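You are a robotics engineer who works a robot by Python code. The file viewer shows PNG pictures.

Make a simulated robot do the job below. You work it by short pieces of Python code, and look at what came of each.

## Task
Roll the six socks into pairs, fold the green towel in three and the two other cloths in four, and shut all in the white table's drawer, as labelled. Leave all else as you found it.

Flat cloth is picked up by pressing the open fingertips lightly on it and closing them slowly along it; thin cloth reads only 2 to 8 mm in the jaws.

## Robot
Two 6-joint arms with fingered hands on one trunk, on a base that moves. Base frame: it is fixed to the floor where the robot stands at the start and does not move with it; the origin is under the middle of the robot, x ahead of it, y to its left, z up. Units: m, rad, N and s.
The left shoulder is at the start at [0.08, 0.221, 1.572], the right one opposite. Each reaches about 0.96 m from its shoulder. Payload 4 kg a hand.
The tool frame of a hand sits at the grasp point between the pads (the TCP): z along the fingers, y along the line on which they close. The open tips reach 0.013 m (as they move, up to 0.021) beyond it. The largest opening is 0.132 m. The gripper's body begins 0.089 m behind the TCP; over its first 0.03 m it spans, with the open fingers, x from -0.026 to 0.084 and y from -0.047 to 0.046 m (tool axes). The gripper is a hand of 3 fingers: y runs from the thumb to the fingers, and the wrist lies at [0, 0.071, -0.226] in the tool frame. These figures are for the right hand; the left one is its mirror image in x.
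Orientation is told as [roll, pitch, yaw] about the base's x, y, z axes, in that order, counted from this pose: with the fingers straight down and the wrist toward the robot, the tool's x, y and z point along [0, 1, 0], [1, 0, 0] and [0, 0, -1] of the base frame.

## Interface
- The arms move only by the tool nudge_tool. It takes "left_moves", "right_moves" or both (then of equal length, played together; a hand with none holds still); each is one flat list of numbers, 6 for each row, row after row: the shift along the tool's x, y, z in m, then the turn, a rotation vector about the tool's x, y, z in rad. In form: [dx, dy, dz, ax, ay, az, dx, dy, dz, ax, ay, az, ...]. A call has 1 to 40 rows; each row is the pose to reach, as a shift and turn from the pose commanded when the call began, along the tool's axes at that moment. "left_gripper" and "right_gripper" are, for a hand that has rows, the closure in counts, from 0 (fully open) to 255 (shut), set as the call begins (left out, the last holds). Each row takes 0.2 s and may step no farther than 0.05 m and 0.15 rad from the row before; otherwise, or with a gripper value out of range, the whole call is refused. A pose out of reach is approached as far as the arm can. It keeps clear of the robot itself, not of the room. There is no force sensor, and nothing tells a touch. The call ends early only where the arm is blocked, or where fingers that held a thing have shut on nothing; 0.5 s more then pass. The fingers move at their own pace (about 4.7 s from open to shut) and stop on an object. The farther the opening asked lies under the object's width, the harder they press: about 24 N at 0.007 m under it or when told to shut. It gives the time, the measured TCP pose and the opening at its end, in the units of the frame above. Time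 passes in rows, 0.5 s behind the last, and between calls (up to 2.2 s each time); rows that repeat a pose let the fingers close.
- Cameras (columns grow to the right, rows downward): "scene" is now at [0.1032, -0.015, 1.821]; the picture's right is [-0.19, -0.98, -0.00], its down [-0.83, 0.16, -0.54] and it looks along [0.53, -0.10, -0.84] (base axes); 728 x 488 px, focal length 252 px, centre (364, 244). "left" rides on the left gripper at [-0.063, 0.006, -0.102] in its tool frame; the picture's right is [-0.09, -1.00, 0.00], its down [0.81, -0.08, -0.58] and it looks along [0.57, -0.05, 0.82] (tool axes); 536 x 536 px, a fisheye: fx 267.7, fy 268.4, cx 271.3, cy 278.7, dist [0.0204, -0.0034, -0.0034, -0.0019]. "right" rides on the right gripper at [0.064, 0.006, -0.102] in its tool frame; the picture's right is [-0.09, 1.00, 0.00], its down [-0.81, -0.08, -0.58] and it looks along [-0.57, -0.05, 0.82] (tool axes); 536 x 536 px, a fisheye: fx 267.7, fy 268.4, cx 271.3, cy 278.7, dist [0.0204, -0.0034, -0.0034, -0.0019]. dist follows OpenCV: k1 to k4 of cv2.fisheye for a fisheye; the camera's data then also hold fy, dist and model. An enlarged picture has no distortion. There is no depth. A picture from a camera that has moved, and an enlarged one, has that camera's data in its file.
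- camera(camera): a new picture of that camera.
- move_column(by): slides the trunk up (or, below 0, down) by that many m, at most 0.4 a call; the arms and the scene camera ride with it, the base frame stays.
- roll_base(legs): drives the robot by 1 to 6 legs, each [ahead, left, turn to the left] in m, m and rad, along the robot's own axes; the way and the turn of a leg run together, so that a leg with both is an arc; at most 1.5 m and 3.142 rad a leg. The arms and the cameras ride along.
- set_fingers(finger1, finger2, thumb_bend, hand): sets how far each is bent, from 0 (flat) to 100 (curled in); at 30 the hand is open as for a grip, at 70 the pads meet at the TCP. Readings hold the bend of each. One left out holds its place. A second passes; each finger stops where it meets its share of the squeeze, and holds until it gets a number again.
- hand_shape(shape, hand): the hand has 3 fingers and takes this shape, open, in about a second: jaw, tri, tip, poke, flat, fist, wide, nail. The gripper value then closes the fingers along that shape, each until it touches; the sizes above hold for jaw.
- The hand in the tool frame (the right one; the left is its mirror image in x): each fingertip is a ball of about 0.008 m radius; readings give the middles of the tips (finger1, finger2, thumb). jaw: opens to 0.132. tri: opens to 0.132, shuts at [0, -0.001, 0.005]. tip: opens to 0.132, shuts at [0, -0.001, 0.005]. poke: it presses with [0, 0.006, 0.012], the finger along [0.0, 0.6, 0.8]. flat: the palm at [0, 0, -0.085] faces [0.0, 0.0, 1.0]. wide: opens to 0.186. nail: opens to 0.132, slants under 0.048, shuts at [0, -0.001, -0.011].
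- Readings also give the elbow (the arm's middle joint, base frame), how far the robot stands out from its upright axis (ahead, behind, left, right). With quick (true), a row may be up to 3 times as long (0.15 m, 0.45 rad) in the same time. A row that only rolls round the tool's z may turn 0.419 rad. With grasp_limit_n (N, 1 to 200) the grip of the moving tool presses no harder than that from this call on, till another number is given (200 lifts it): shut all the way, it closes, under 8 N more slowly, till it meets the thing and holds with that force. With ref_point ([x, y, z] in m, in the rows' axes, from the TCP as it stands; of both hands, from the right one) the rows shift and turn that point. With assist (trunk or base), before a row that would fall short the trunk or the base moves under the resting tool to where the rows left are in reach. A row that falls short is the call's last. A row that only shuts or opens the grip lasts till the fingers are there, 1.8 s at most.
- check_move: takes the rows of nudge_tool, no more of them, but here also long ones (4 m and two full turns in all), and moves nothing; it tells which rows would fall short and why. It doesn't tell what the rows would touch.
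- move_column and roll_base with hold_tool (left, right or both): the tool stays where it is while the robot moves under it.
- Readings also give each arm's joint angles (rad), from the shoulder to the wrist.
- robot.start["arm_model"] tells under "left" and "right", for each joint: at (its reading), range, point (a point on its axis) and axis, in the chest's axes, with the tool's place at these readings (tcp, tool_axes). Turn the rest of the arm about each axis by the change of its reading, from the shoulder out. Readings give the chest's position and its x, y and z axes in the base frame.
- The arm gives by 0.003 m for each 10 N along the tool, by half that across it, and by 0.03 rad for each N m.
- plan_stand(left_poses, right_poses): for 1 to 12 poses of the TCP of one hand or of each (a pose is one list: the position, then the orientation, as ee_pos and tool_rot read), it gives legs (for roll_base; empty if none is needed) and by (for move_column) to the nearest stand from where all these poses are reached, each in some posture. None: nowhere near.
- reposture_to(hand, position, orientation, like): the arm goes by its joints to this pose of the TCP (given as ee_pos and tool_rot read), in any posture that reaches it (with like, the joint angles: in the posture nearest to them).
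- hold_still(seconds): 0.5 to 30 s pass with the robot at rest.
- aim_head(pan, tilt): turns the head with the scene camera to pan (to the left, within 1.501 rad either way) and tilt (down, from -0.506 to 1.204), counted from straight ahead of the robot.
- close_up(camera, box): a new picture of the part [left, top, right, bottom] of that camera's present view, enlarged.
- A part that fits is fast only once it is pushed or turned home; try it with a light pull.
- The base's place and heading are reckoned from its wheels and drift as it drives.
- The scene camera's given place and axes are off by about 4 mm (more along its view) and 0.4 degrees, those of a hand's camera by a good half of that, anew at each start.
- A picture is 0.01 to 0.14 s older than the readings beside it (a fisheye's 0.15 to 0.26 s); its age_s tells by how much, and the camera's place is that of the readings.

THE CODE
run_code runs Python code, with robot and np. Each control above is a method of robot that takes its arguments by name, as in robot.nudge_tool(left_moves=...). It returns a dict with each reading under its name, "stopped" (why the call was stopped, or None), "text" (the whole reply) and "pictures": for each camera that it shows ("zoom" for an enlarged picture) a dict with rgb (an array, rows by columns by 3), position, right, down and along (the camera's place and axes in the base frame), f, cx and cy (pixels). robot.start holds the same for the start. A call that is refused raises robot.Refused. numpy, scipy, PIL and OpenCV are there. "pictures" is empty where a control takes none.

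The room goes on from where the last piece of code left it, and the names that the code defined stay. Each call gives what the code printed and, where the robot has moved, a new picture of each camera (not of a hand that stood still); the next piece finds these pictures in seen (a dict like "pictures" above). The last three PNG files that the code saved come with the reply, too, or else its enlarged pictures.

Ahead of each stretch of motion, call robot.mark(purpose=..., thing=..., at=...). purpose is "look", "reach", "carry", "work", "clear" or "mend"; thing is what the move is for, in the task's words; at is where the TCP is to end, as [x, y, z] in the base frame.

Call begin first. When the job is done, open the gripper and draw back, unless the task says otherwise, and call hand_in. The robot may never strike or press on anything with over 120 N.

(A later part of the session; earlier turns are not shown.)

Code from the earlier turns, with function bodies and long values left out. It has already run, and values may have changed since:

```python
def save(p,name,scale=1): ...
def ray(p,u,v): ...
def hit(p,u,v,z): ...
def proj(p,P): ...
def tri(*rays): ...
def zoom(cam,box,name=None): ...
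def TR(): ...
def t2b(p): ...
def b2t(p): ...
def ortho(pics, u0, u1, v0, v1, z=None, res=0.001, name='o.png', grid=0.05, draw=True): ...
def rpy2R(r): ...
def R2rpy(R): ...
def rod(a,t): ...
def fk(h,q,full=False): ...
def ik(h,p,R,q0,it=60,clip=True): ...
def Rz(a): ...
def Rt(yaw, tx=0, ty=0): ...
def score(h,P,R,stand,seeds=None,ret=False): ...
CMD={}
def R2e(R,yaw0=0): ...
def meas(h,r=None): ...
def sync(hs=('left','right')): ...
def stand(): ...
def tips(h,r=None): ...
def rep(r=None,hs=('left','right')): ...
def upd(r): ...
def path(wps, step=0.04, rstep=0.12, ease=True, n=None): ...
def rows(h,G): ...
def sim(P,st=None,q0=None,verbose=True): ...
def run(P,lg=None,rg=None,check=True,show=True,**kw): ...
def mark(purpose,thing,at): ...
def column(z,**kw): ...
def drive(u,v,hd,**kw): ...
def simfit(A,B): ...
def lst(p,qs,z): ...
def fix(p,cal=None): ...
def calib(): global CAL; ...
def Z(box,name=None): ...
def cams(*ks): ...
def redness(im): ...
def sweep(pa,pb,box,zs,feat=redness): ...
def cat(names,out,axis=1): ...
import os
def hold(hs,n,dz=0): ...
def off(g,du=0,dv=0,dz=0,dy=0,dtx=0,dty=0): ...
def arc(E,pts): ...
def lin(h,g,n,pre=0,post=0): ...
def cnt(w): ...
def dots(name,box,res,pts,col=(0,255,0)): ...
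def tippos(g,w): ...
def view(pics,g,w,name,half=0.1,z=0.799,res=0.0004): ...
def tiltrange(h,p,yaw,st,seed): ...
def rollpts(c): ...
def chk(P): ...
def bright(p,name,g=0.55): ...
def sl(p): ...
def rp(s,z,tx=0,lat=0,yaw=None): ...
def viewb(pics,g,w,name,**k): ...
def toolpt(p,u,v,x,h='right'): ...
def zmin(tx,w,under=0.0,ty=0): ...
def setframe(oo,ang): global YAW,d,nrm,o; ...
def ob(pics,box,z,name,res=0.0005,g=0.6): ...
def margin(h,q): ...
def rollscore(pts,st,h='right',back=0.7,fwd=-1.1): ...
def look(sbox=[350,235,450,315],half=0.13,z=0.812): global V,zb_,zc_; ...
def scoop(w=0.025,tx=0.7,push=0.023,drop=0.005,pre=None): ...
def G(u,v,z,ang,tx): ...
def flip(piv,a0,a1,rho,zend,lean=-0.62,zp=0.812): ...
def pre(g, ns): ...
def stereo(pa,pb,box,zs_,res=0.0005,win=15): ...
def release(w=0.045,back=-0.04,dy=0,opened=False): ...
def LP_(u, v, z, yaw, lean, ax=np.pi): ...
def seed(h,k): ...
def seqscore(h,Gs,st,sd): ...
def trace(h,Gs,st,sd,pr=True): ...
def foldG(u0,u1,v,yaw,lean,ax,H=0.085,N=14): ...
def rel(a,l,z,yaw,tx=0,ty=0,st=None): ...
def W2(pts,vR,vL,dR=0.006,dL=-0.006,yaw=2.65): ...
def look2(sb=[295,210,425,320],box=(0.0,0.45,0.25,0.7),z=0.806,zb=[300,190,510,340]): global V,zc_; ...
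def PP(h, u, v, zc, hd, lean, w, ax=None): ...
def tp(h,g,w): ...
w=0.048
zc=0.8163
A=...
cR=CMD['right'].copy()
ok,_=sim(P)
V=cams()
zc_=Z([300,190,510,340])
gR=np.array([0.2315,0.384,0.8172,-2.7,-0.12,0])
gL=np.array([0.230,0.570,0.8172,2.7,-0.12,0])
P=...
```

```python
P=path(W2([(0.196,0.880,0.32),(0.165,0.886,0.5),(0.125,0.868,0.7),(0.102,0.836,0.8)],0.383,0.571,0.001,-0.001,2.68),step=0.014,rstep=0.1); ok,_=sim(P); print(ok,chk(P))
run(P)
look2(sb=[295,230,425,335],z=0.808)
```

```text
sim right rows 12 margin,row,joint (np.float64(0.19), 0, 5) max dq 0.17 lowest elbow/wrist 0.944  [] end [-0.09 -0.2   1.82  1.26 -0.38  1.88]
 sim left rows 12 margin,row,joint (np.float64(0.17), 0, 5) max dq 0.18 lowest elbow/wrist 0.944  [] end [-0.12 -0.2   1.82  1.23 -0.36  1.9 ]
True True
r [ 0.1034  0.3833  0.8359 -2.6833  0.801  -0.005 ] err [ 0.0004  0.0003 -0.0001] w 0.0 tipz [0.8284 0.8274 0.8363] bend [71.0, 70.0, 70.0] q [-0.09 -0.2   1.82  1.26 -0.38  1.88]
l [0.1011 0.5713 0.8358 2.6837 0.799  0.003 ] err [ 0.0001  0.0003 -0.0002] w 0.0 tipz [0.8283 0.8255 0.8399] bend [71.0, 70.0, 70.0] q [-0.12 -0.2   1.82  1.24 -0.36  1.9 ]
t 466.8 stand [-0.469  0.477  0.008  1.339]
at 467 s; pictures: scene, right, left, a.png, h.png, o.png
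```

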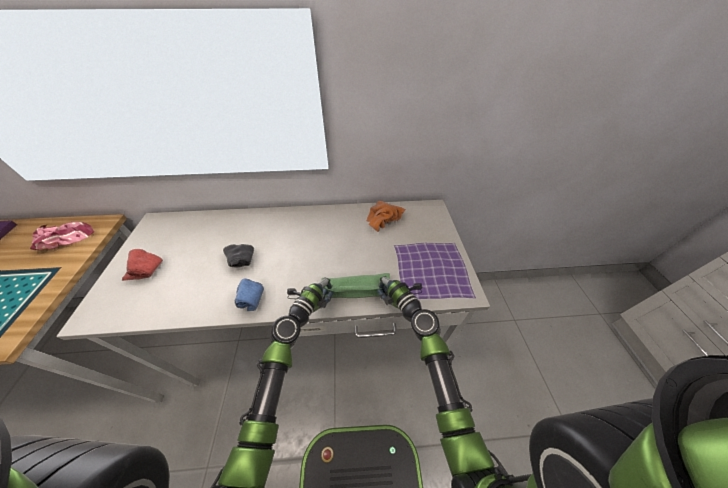

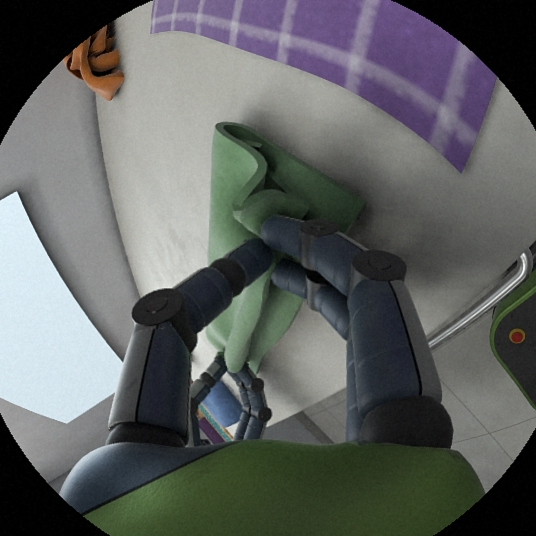

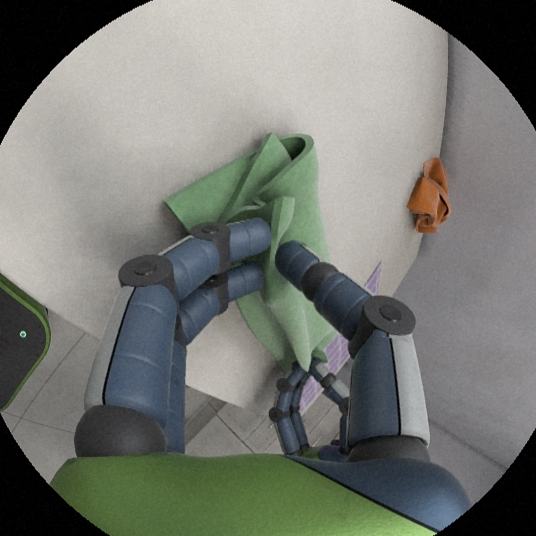

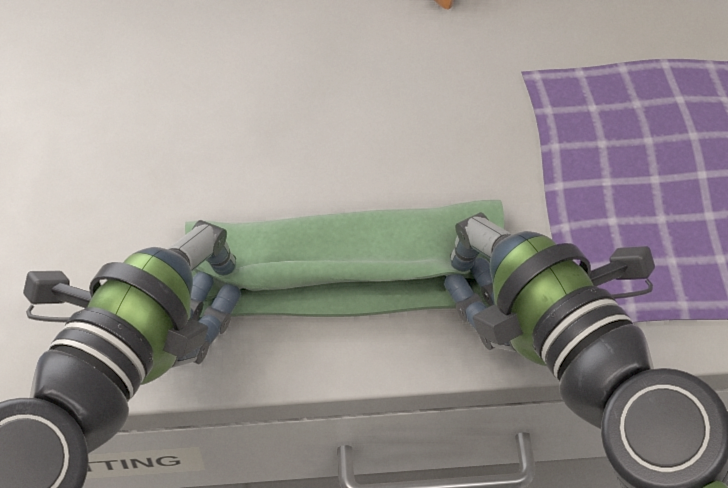

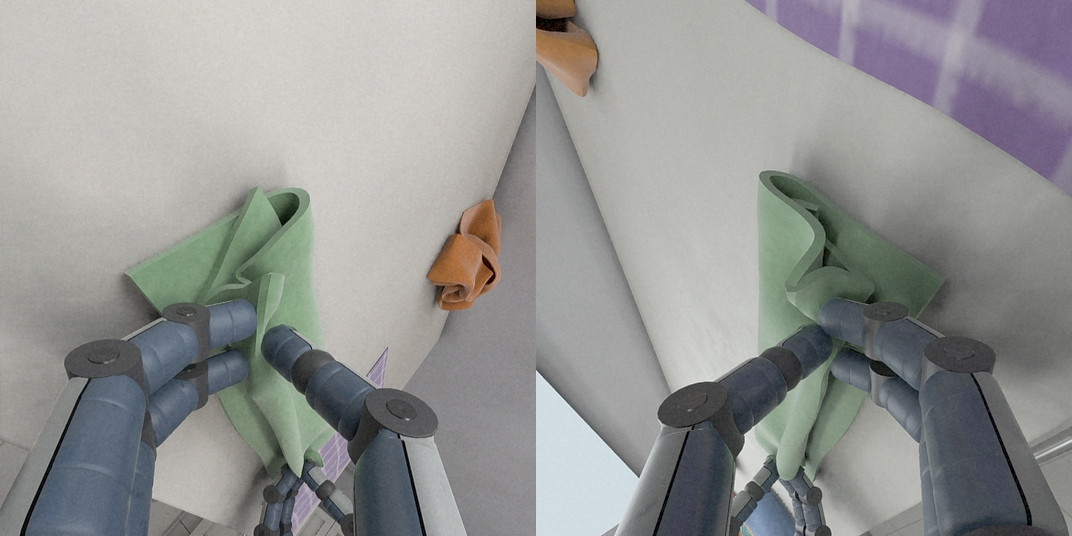

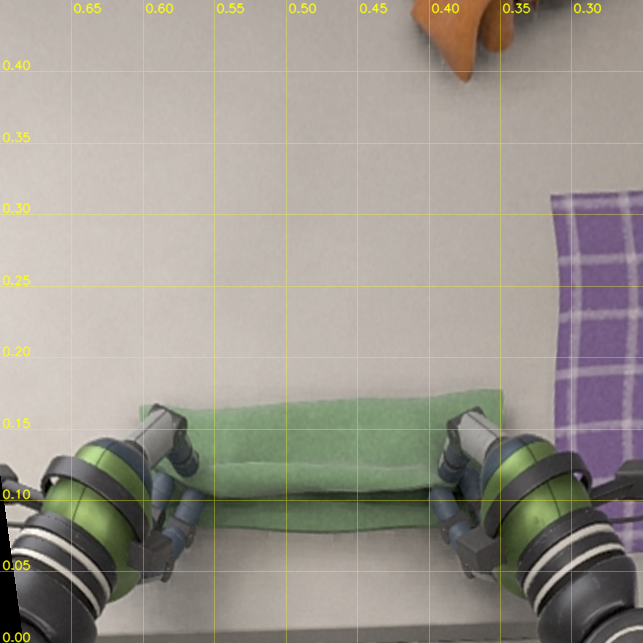

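```python
R1=off(CMD['right'],-0.012,-0.003,-0.003); L1=off(CMD['left'],-0.007,0.003,-0.003)
run(path({'right':[R1],'left':[L1]},n=2),show=False)
mark('clear','green towel',off(R1,-0.04,0,0.06))
run(path({'right':[off(R1,-0.003,0,0.0,dtx=-0.1)],'left':[off(L1,-0.003,0,0.0,dtx=-0.1)]},n=4),lg=cnt(0.026),rg=cnt(0.026),show=False,grasp_limit_n=200)
P=path({'right':[off(R1,-0.016,-0.003,-0.002,dtx=-0.35),off(R1,-0.034,-0.005,0.0,dtx=-0.55),off(R1,-0.04,-0.01,0.03,dtx=-0.6),off(R1,-0.02,-0.03,0.07,dtx=-0.6)],
        'left':[off(L1,-0.016,0.003,-0.002,dtx=-0.35),off(L1,-0.034,0.005,0.0,dtx=-0.55),off(L1,-0.04,0.01,0.03,dtx=-0.6),off(L1,-0.02,0.03,0.07,dtx=-0.6)]},step=0.012,rstep=0.12); ok,_=sim(P); print(ok,chk(P))
run(P)
look2(sb=[295,230,425,335],z=0.808)
```

```text
sim right rows 12 margin,row,joint (np.float64(0.15), 6, 5) max dq 0.21 lowest elbow/wrist 0.963  [] end [-0.1   0.03  2.08  0.29 -1.26  2.83]
 sim left rows 12 margin,row,joint (np.float64(0.13), 6, 5) max dq 0.20 lowest elbow/wrist 0.962  [] end [-0.13  0.05  2.06  0.27 -1.25  2.84]
True True
r [ 0.0706  0.3506  0.903  -2.6813  0.206  -0.003 ] err [-0.0004  0.0006 -0.    ] w 0.027 tipz [0.8936 0.8936 0.9036] bend [62.0, 62.0, 62.0] q [-0.11  0.02  2.1   0.29 -1.25  2.83]
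l [0.0744 0.6039 0.9029 2.6767 0.204  0.    ] err [ 0.0004 -0.0001 -0.0001] w 0.0281 tipz [0.894  0.8929 0.9036] bend [62.0, 62.0, 61.0] q [-0.13  0.04  2.08  0.28 -1.25  2.83]
t 471.9 stand [-0.469  0.477  0.008  1.339]
at 472 s; pictures: scene, right, left, a.png, h.png, o.png
```

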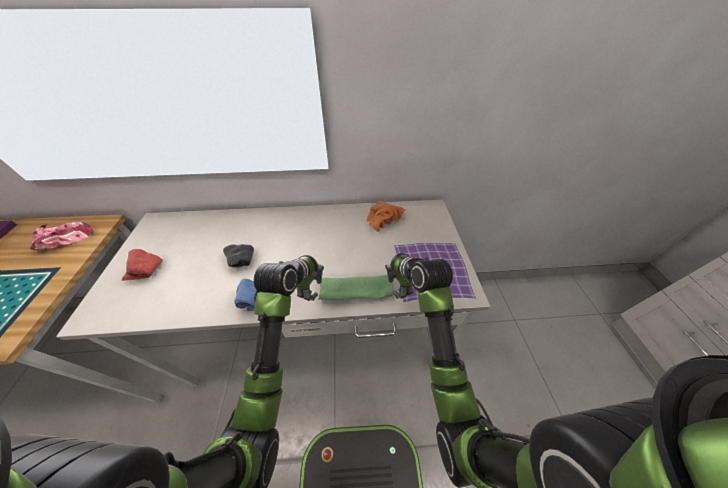

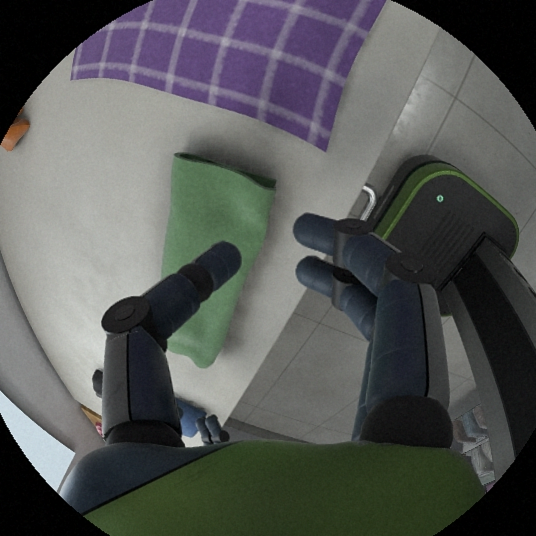

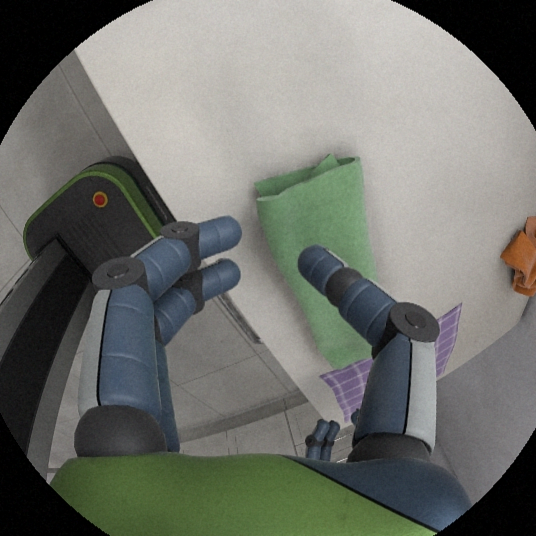

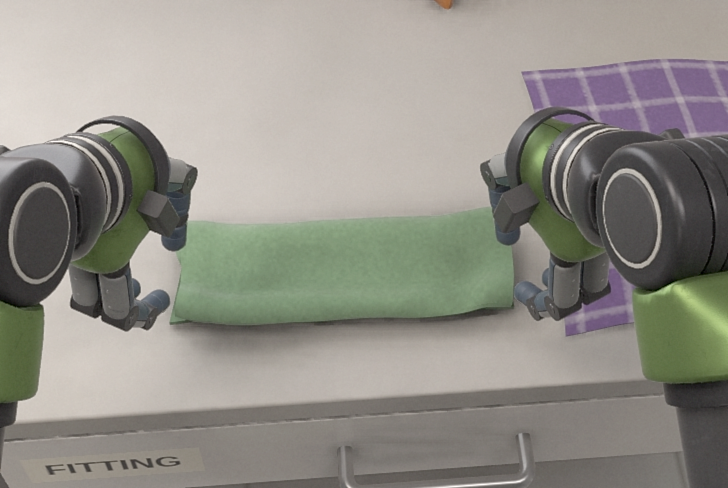

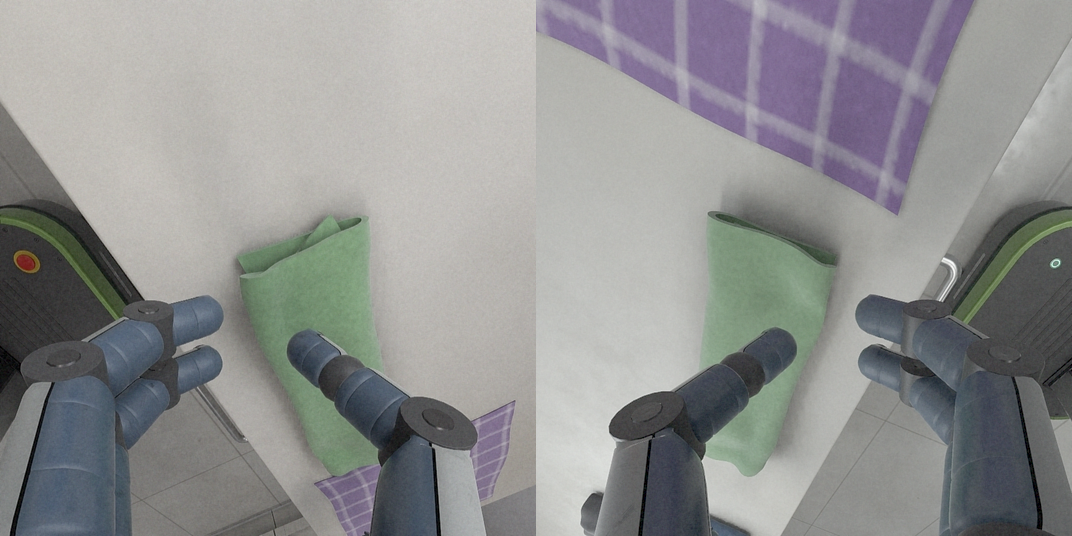

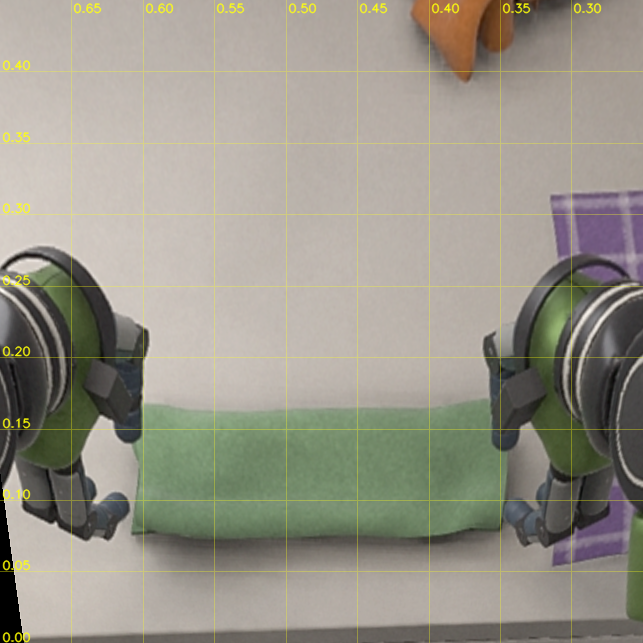

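```python
mark('reach','purple cloth',(0.08,0.055,0.903))
r=drive(-0.44,0.185,0.02); print(r['stopped'],stand())
r=upd(robot.hold_still(seconds=0.5)); sync(); rep()
V=cams(); zc_=Z([250,180,470,340])
ob(zc_,(-0.02,0.65,-0.05,0.55),0.801,'o.png',0.0008,0.8)
ob(V['right'],(0.0,0.42,-0.05,0.3),0.801,'r.png',0.0008,0.6)
ob(V['left'],(0.0,0.42,0.1,0.45),0.801,'l.png',0.0008,0.9); cat(['l.png','r.png'],'h.png'); os.remove('l.png'); os.remove('r.png')
a=zoom('scene',[365,190,445,245]); bright(a,'a.png',0.7)
```

```text
None [-0.4422  0.1959  0.0177  1.3392]
l [0.1009 0.325  0.9029 2.6887 0.204  0.    ] err [0. 0. 0.] w 0.0281 tipz [0.894  0.8929 0.9036] bend [62.0, 62.0, 61.0] q [-0.13  0.04  2.08  0.28 -1.25  2.83]
r [ 0.1015  0.0714  0.9029 -2.6673  0.202   0.002 ] err [0. 0. 0.] w 0.027 tipz [0.8936 0.8936 0.9034] bend [62.0, 62.0, 62.0] q [-0.11  0.03  2.09  0.28 -1.26  2.83]
t 474.5 stand [-0.442  0.196  0.018  1.339]
at 475 s; pictures: scene, right, left, o.png, h.png, a.png
```

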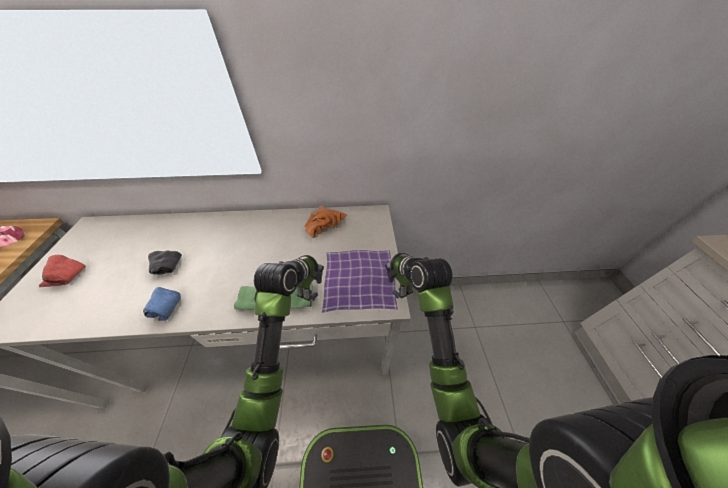

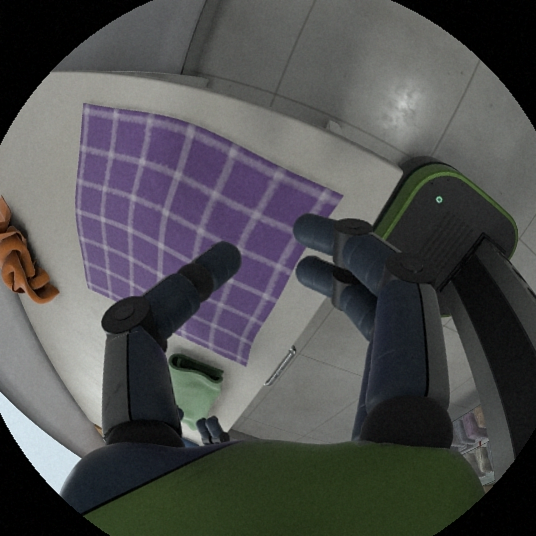

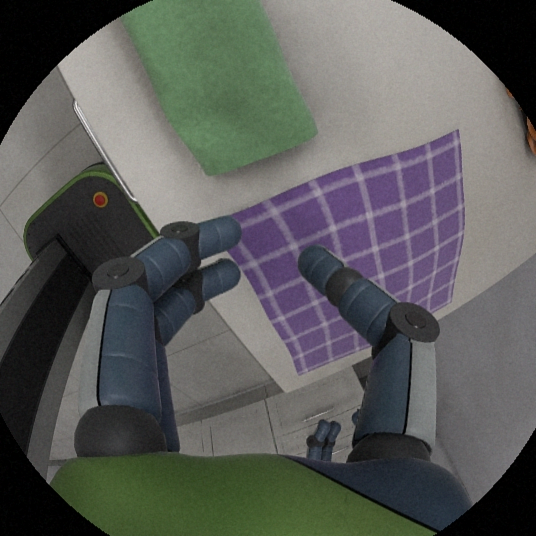

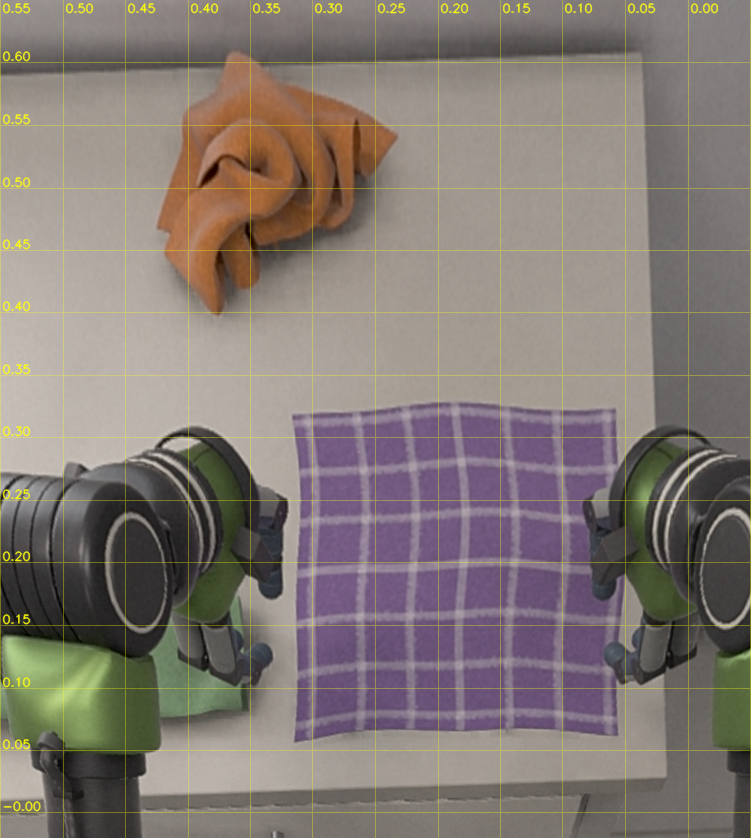

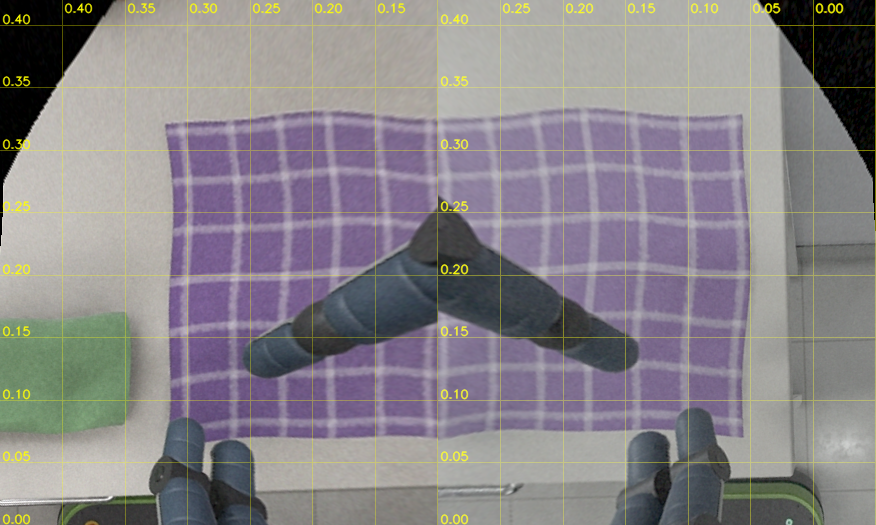

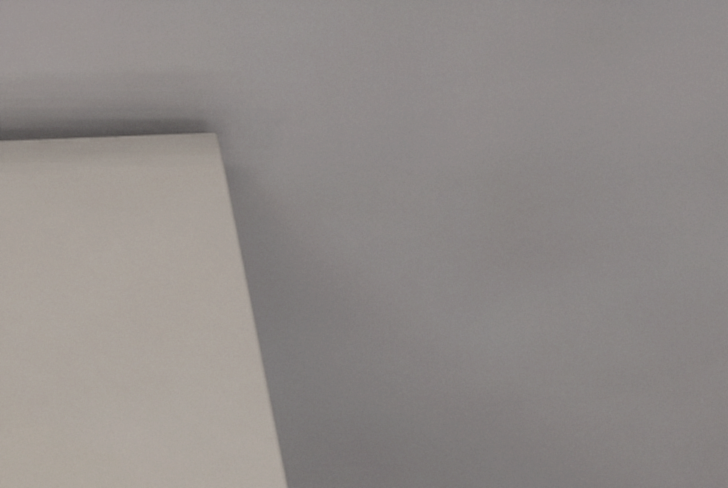

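```python
gR=np.array([0.3012,0.086,0.8132,-2.65,-0.015,0]); gL=np.array([0.3005,0.285,0.8132,2.65,-0.015,0])
P=path({'right':[off(gR,-0.05,-0.004,0.06,dtx=0.05),off(gR,dz=0.02)],'left':[off(gL,-0.05,0.008,0.06,dtx=0.05),off(gL,dz=0.02)]},step=0.035); ok,_=sim(P); print(ok,chk(P))
mark('reach','purple cloth: far corners',gR)
run(P,lg=cnt(0.028),rg=cnt(0.028))
def v2(gR,gL,w,z=0.802,half=0.08):
    global V
    V=cams(); viewb(V['right'],gR,w,'r.png',z=z,half=half,res=half/266); view(V['left'],gL,w,'l.png',z=z,half=half,res=half/266); cat(['l.png','r.png'],'h.png'); os.remove('l.png'); os.remove('r.png')
v2(gR,gL,0.028)
a=zoom('scene',[290,195,362,245]); bright(a,'a.png',0.7)
```

```text
sim right rows 8 margin,row,joint (np.float64(0.18), 0, 5) max dq 0.20 lowest elbow/wrist 0.970  [] end [-0.11  0.67  0.98  0.27 -1.02  2.71]
 sim left rows 8 margin,row,joint (np.float64(0.17), 1, 5) max dq 0.22 lowest elbow/wrist 0.971  [] end [-0.18  0.71  0.91  0.25 -0.98  2.74]
True True
r [ 0.3009  0.0859  0.8332 -2.6523 -0.017  -0.002 ] err [-0.0003 -0.0001 -0.    ] w 0.0287 tipz [0.8286 0.829  0.829 ] bend [62.0, 62.0, 61.0] q [-0.12  0.66  1.02  0.26 -1.03  2.73]
l [ 0.3003  0.2851  0.8333  2.6507 -0.014   0.    ] err [-0.0002  0.0001  0.0001] w 0.0298 tipz [0.8288 0.8288 0.8294] bend [62.0, 62.0, 61.0] q [-0.18  0.69  0.95  0.24 -1.    2.75]
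t 476.7 stand [-0.442  0.196  0.018  1.339]
at 477 s; pictures: scene, right, left, h.png, a.png
```

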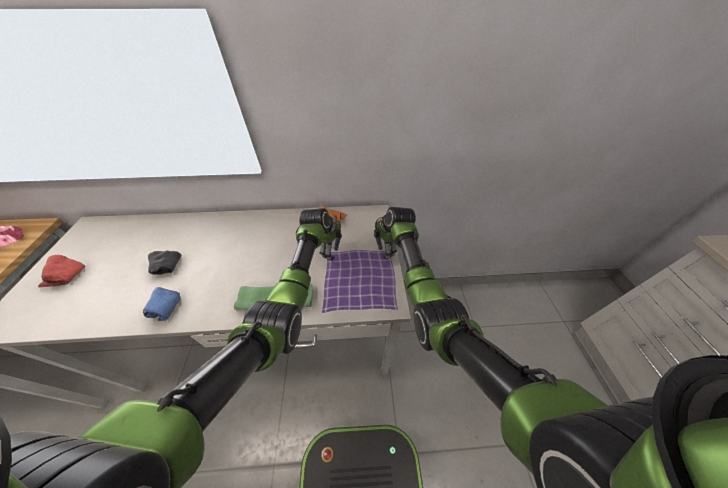

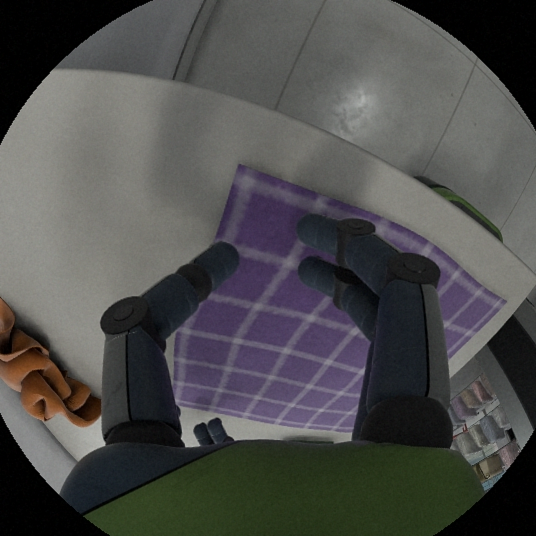

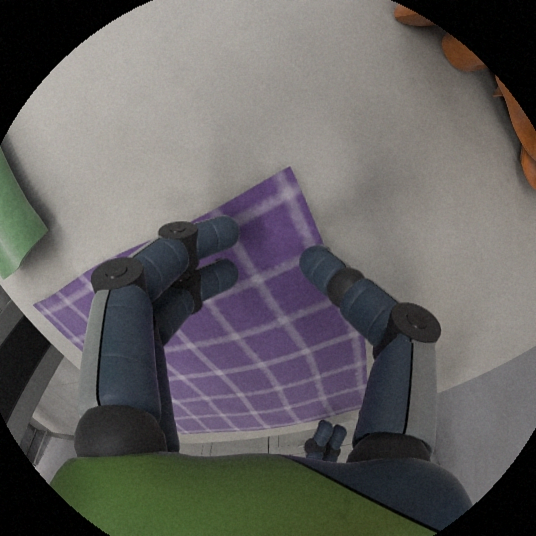

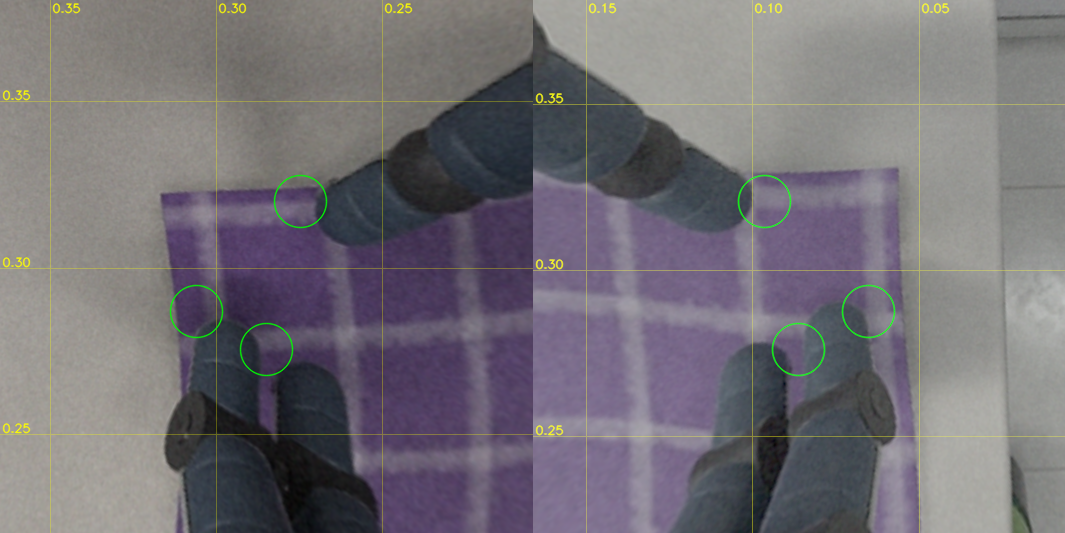

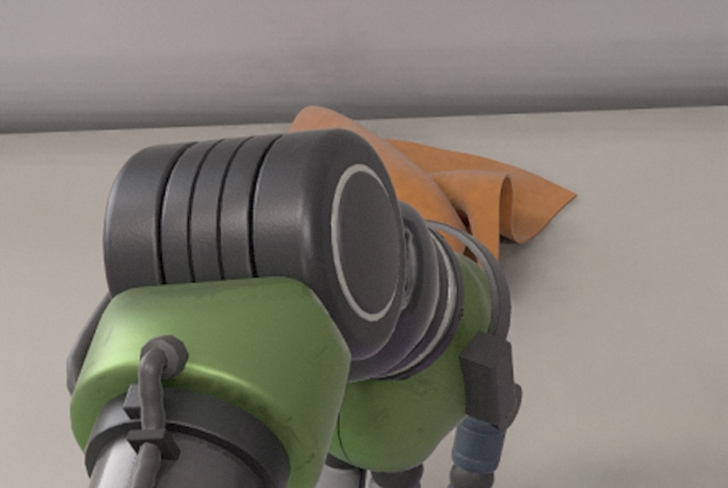

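```python
gR=np.array([0.3038,0.086,0.8131,-2.65,-0.015,0]); gL=np.array([0.3000,0.284,0.8131,2.65,-0.015,0])
P=path({'right':[off(gR,dz=0.005),gR],'left':[off(gL,dz=0.005),gL]},step=0.009)
run(P)
run(hold(['left','right'],1),lg=255,rg=255,grasp_limit_n=10)
mark('work','fold the purple cloth in half',(0.25,0.09,0.82))
P=path({'right':[off(gR,0,0,0.015),off(gR,-0.004,0,0.05,dtx=0.03)],'left':[off(gL,0,0,0.015),off(gL,-0.002,0,0.05,dtx=0.03)]},step=0.015)
run(P)
look2(sb=[295,225,425,330],box=(0.0,0.45,-0.02,0.43),z=0.802,zb=[250,180,470,340])
```

```text
r [ 0.3043  0.0862  0.8155 -2.6523 -0.01    0.    ] err [0.0005 0.0002 0.0024] w 0.0277 tipz [0.8108 0.8111 0.8112] bend [62.0, 62.0, 62.0] q [-0.11  0.67  0.94  0.27 -0.97  2.7 ]
l [ 0.3006  0.2839  0.8148  2.6507 -0.011  -0.002 ] err [ 0.0006 -0.0001  0.0017] w 0.0287 tipz [0.8103 0.8102 0.8109] bend [62.0, 62.0, 61.0] q [-0.18  0.7   0.88  0.26 -0.93  2.73]
t 478.1 stand [-0.442  0.196  0.018  1.339]
!! t: 479.9
left_ee_pos: [0.9626, -0.5196, 0.8155]
left_tool_rot: [0.0, -0.012, 2.395]
left_grip_width: 0.0
left_shape: jaw
left_bend: [71.0, 71.0, 70.0]
left_fingertips: [[-0.012, 0.004, 0.0064], [0.0113, 0.0039, 0.0059], [0.0001, -0.0078, 0.0048]]
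left_joint angles: [-0.182, 0.7, 0.0, 0.887, 0.253, -0.941, 2.733]
left_elbow: [0.597, -0.333, 1.077]
right_ee_pos: [0.9167, -0.7119, 0.8166]
right_tool_
STOPPED stopped in row 1 (left hand): the held thing left the tool; the commanded pose is now the measured one
l [ 0.3004  0.2839  0.8155  2.6507 -0.012   0.    ] err [ 0.0004 -0.0001  0.0024] w 0.0 tipz [0.8091 0.8096 0.8106] bend [71.0, 71.0, 70.0] q [-0.18  0.7   0.89  0.25 -0.94  2.73]
r [ 0.3046  0.0862  0.8166 -2.6523 -0.014   0.    ] err [0.0008 0.0002 0.0035] w 0.0 tipz [0.8109 0.8096 0.8116] bend [71.0, 70.0, 69.0] q [-0.12  0.67  0.94  0.27 -0.97  2.7 ]
t 479.9 stand [-0.442  0.196  0.018  1.339]
Traceback (most recent call last):
  File "code143", line 4, in <module>
    run(hold(['left','right'],1),lg=255,rg=255,grasp_limit_n=10)
    ~~~^^^^^^^^^^^^^^^^^^^^^^^^^^^^^^^^^^^^^^^^^^^^^^^^^^^^^^^^^
  File "code14", line 73, in run
    print('!!',r['text'][:400]); rep(); sync(list(P)); raise RuntimeError('stopped')
                                                       ^^^^^^^^^^^^^^^^^^^^^^^^^^^^^
RuntimeError: stopped
at 480 s; pictures: scene, right, left
```

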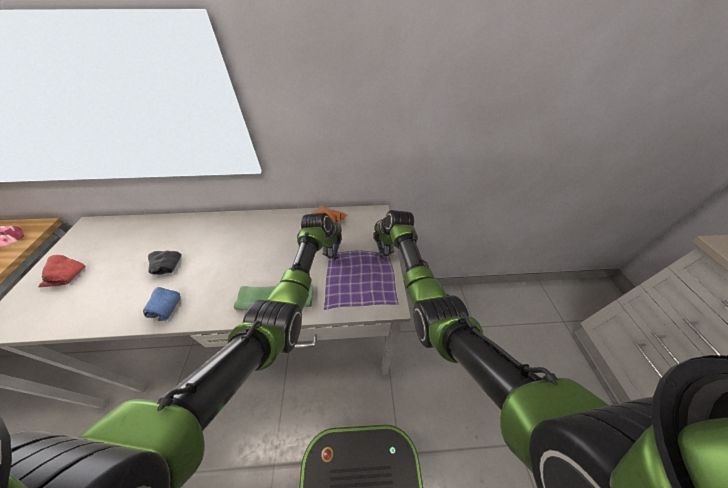

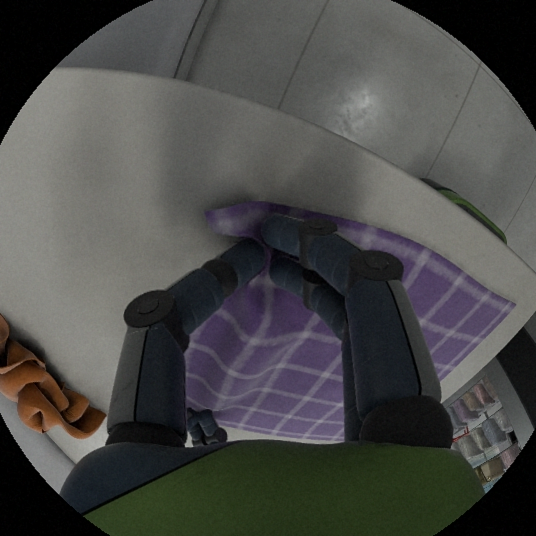

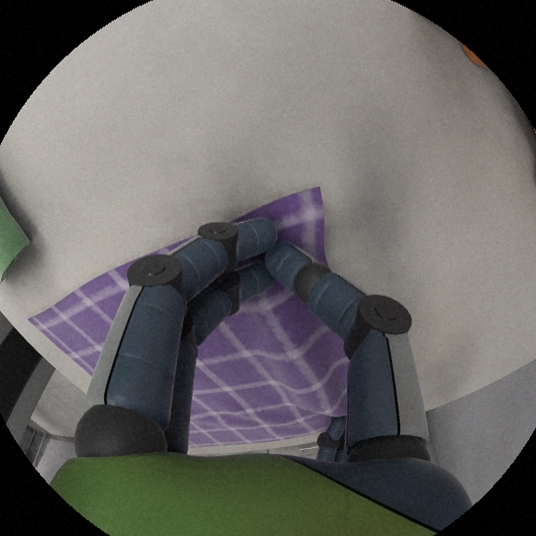

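```python
b=zoom('right',[170,160,350,340]); bright(b,'b.png',0.5)
c=zoom('left',[186,160,366,340]); bright(c,'c.png',0.65); cat(['c.png','b.png'],'h.png')
b=zoom('right',[170,360,270,460]); bright(b,'b.png',0.5)
c=zoom('left',[280,360,380,460]); bright(c,'c.png',0.65); cat(['c.png','b.png'],'g.png'); os.remove('b.png'); os.remove('c.png')
a=zoom('scene',[315,235,405,295]); bright(a,'a.png',0.7)
```

```text
at 481 s; pictures: h.png, g.png, a.png
```

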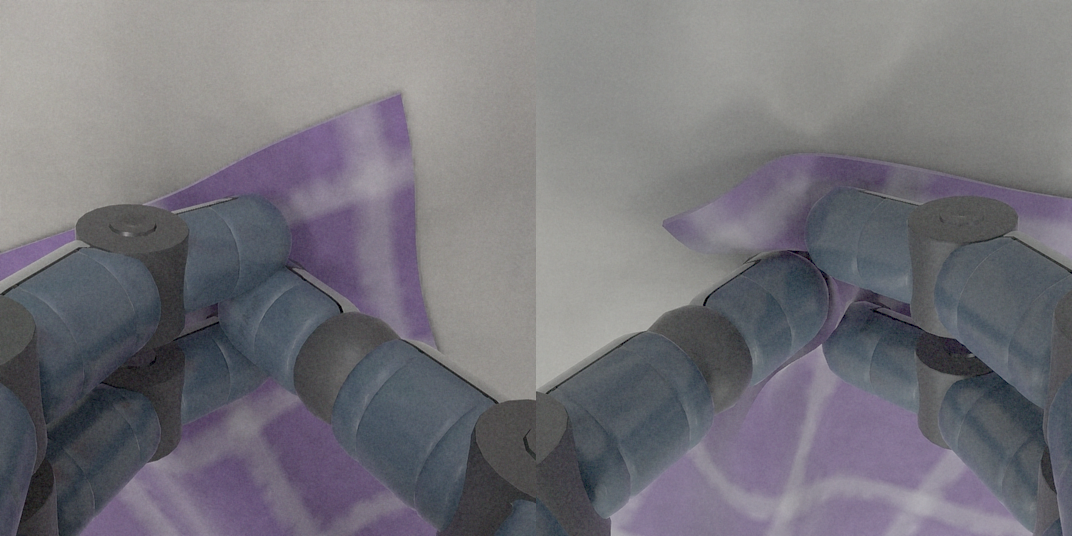

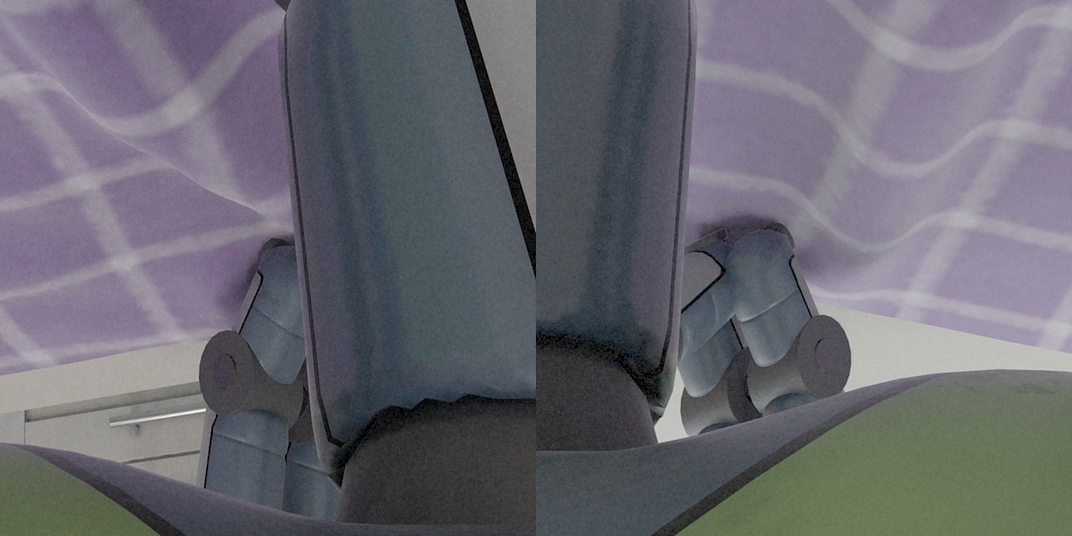

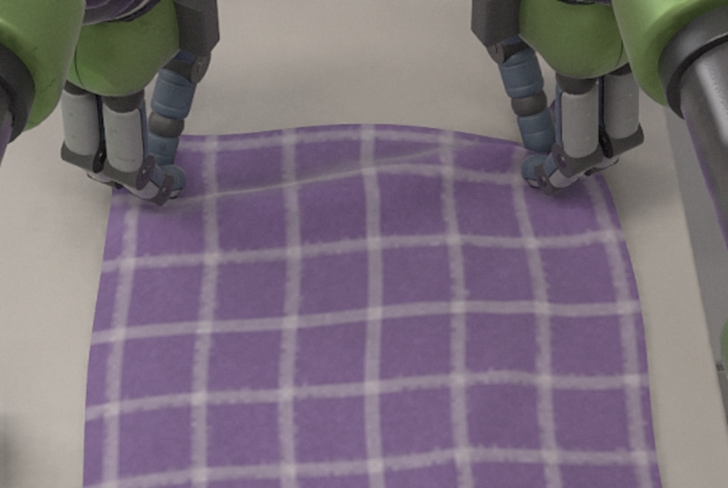

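```python
gL2=np.array([0.3005,0.280,0.8129,2.65,-0.04,0])
V=cams(); view(V['left'],gL2,0.032,'l.png',z=0.802,half=0.08,res=0.0003)
```

```text
at 481 s; pictures: l.png
```

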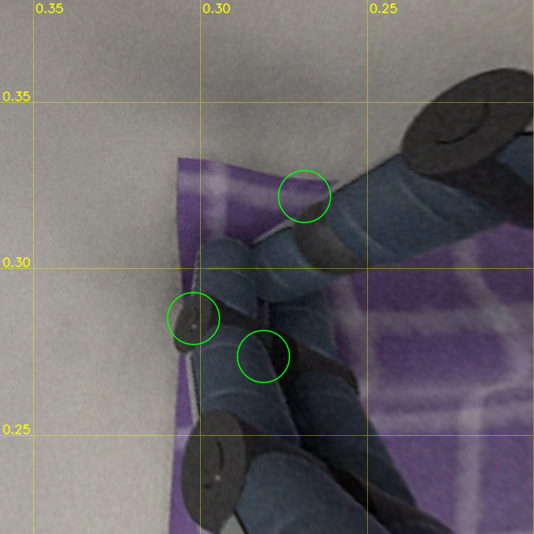

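```python
CMD['right']=np.array([0.3046,0.0862,0.8166,-2.6523,-0.014,0])
gL2=np.array([0.2975,0.2755,0.8129,2.65,-0.04,0])
mark('mend','purple cloth: grip the left corner anew',gL2)
run({'left':lin('left',off(CMD['left'],dz=0.008),1)},show=False)
run({'left':lin('left',off(gL2,dz=0.011),5)},lg=cnt(0.032))
V=cams(); view(V['left'],gL2,0.032,'l.png',z=0.802,half=0.08,res=0.0003)
```

```text
l [ 0.2981  0.2757  0.8225  2.6507 -0.037   0.002 ] err [ 0.0006  0.0002 -0.0014] w 0.0302 tipz [0.8174 0.8177 0.8168] bend [60.0, 60.0, 61.0] q [-0.2   0.71  0.89  0.23 -0.97  2.76]
t 483.2 stand [-0.442  0.196  0.018  1.339]
at 483 s; pictures: scene, left, l.png
```

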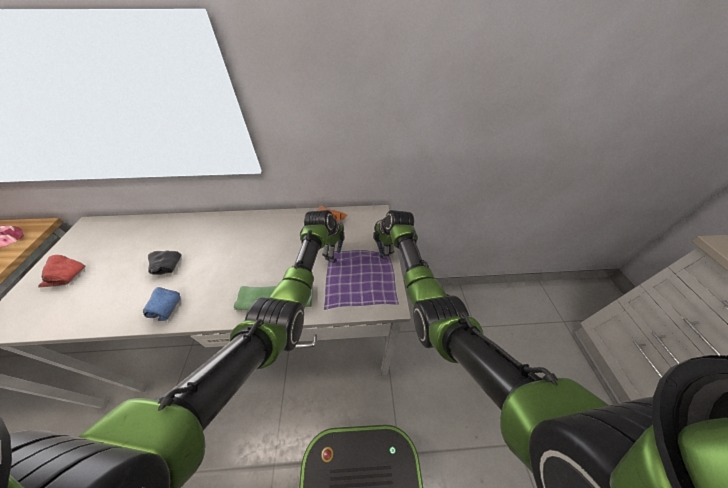

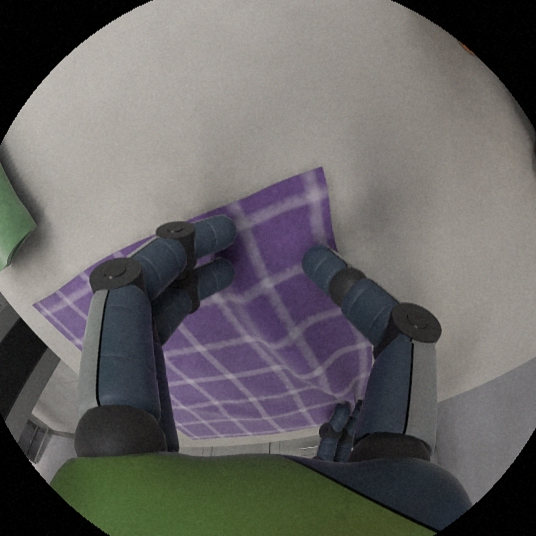

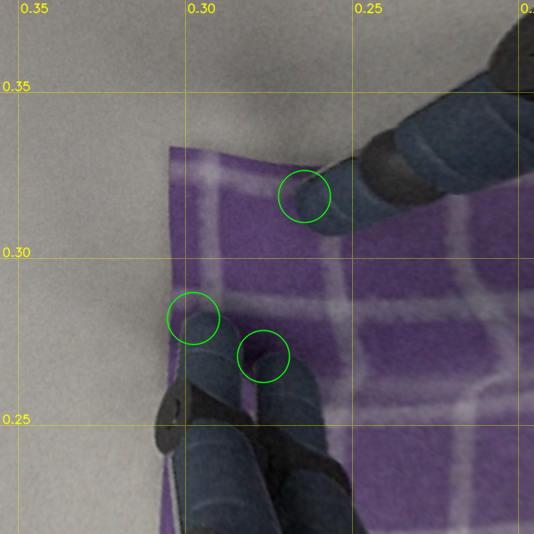

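```python
run({'left':lin('left',gL2,2)})
def close(hs,n=1,lim=None):
    k={} if lim is None else {'grasp_limit_n':lim}
    a={h+'_moves':rows(h,[CMD[h]]*n) for h in hs}; a.update({h+'_gripper':255 for h in hs})
    r=upd(robot.nudge_tool(**a,**k))
    if r['stopped']: print('STOP',r['stopped']); sync(hs)
    rep(hs=hs); return not r['stopped']
if close(['left'],lim=7):
    gR=CMD['right'].copy(); gL=CMD['left'].copy(); gR[2]=gL[2]=0.8145
    mark('work','fold the purple cloth in half',(0.25,0.09,0.82))
    P=path({'right':[off(gR,0,0,0.015),off(gR,-0.005,0,0.05,dtx=0.03)],'left':[off(gL,0,0,0.015),off(gL,0.0,0.002,0.05,dtx=0.05)]},step=0.015)
    run(P,grasp_limit_n=12)
look2(sb=[295,225,425,330],box=(0.0,0.45,-0.02,0.43),z=0.802,zb=[250,180,470,340])
```

```text
l [ 0.2984  0.275   0.8151  2.6507 -0.031   0.    ] err [ 0.0009 -0.0005  0.0022] w 0.0306 tipz [0.8098 0.8101 0.8109] bend [60.0, 60.0, 61.0] q [-0.2   0.72  0.86  0.24 -0.94  2.75]
t 483.9 stand [-0.442  0.196  0.018  1.339]
l [ 0.2994  0.2742  0.8158  2.6507 -0.035  -0.004 ] err [ 0.0019 -0.0013  0.0029] w 0.0 tipz [0.8101 0.8101 0.811 ] bend [71.0, 72.0, 70.0] q [-0.2   0.72  0.85  0.23 -0.94  2.76]
t 486.0 stand [-0.442  0.196  0.018  1.339]
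r [ 0.2996  0.0869  0.8626 -2.6503  0.012   0.002 ] err [ 0.      0.0007 -0.0019] w 0.0 tipz [0.858  0.8572 0.8581] bend [71.0, 71.0, 70.0] q [-0.11  0.63  1.14  0.26 -1.1   2.74]
l [ 0.2972  0.2775  0.8633  2.6507  0.009  -0.004 ] err [-0.0003 -0.     -0.0012] w 0.0 tipz [0.8574 0.8586 0.8589] bend [71.0, 73.0, 70.0] q [-0.19  0.67  1.08  0.23 -1.07  2.78]
t 487.6 stand [-0.442  0.196  0.018  1.339]
at 490 s; pictures: scene, right, left, a.png, h.png, o.png
```

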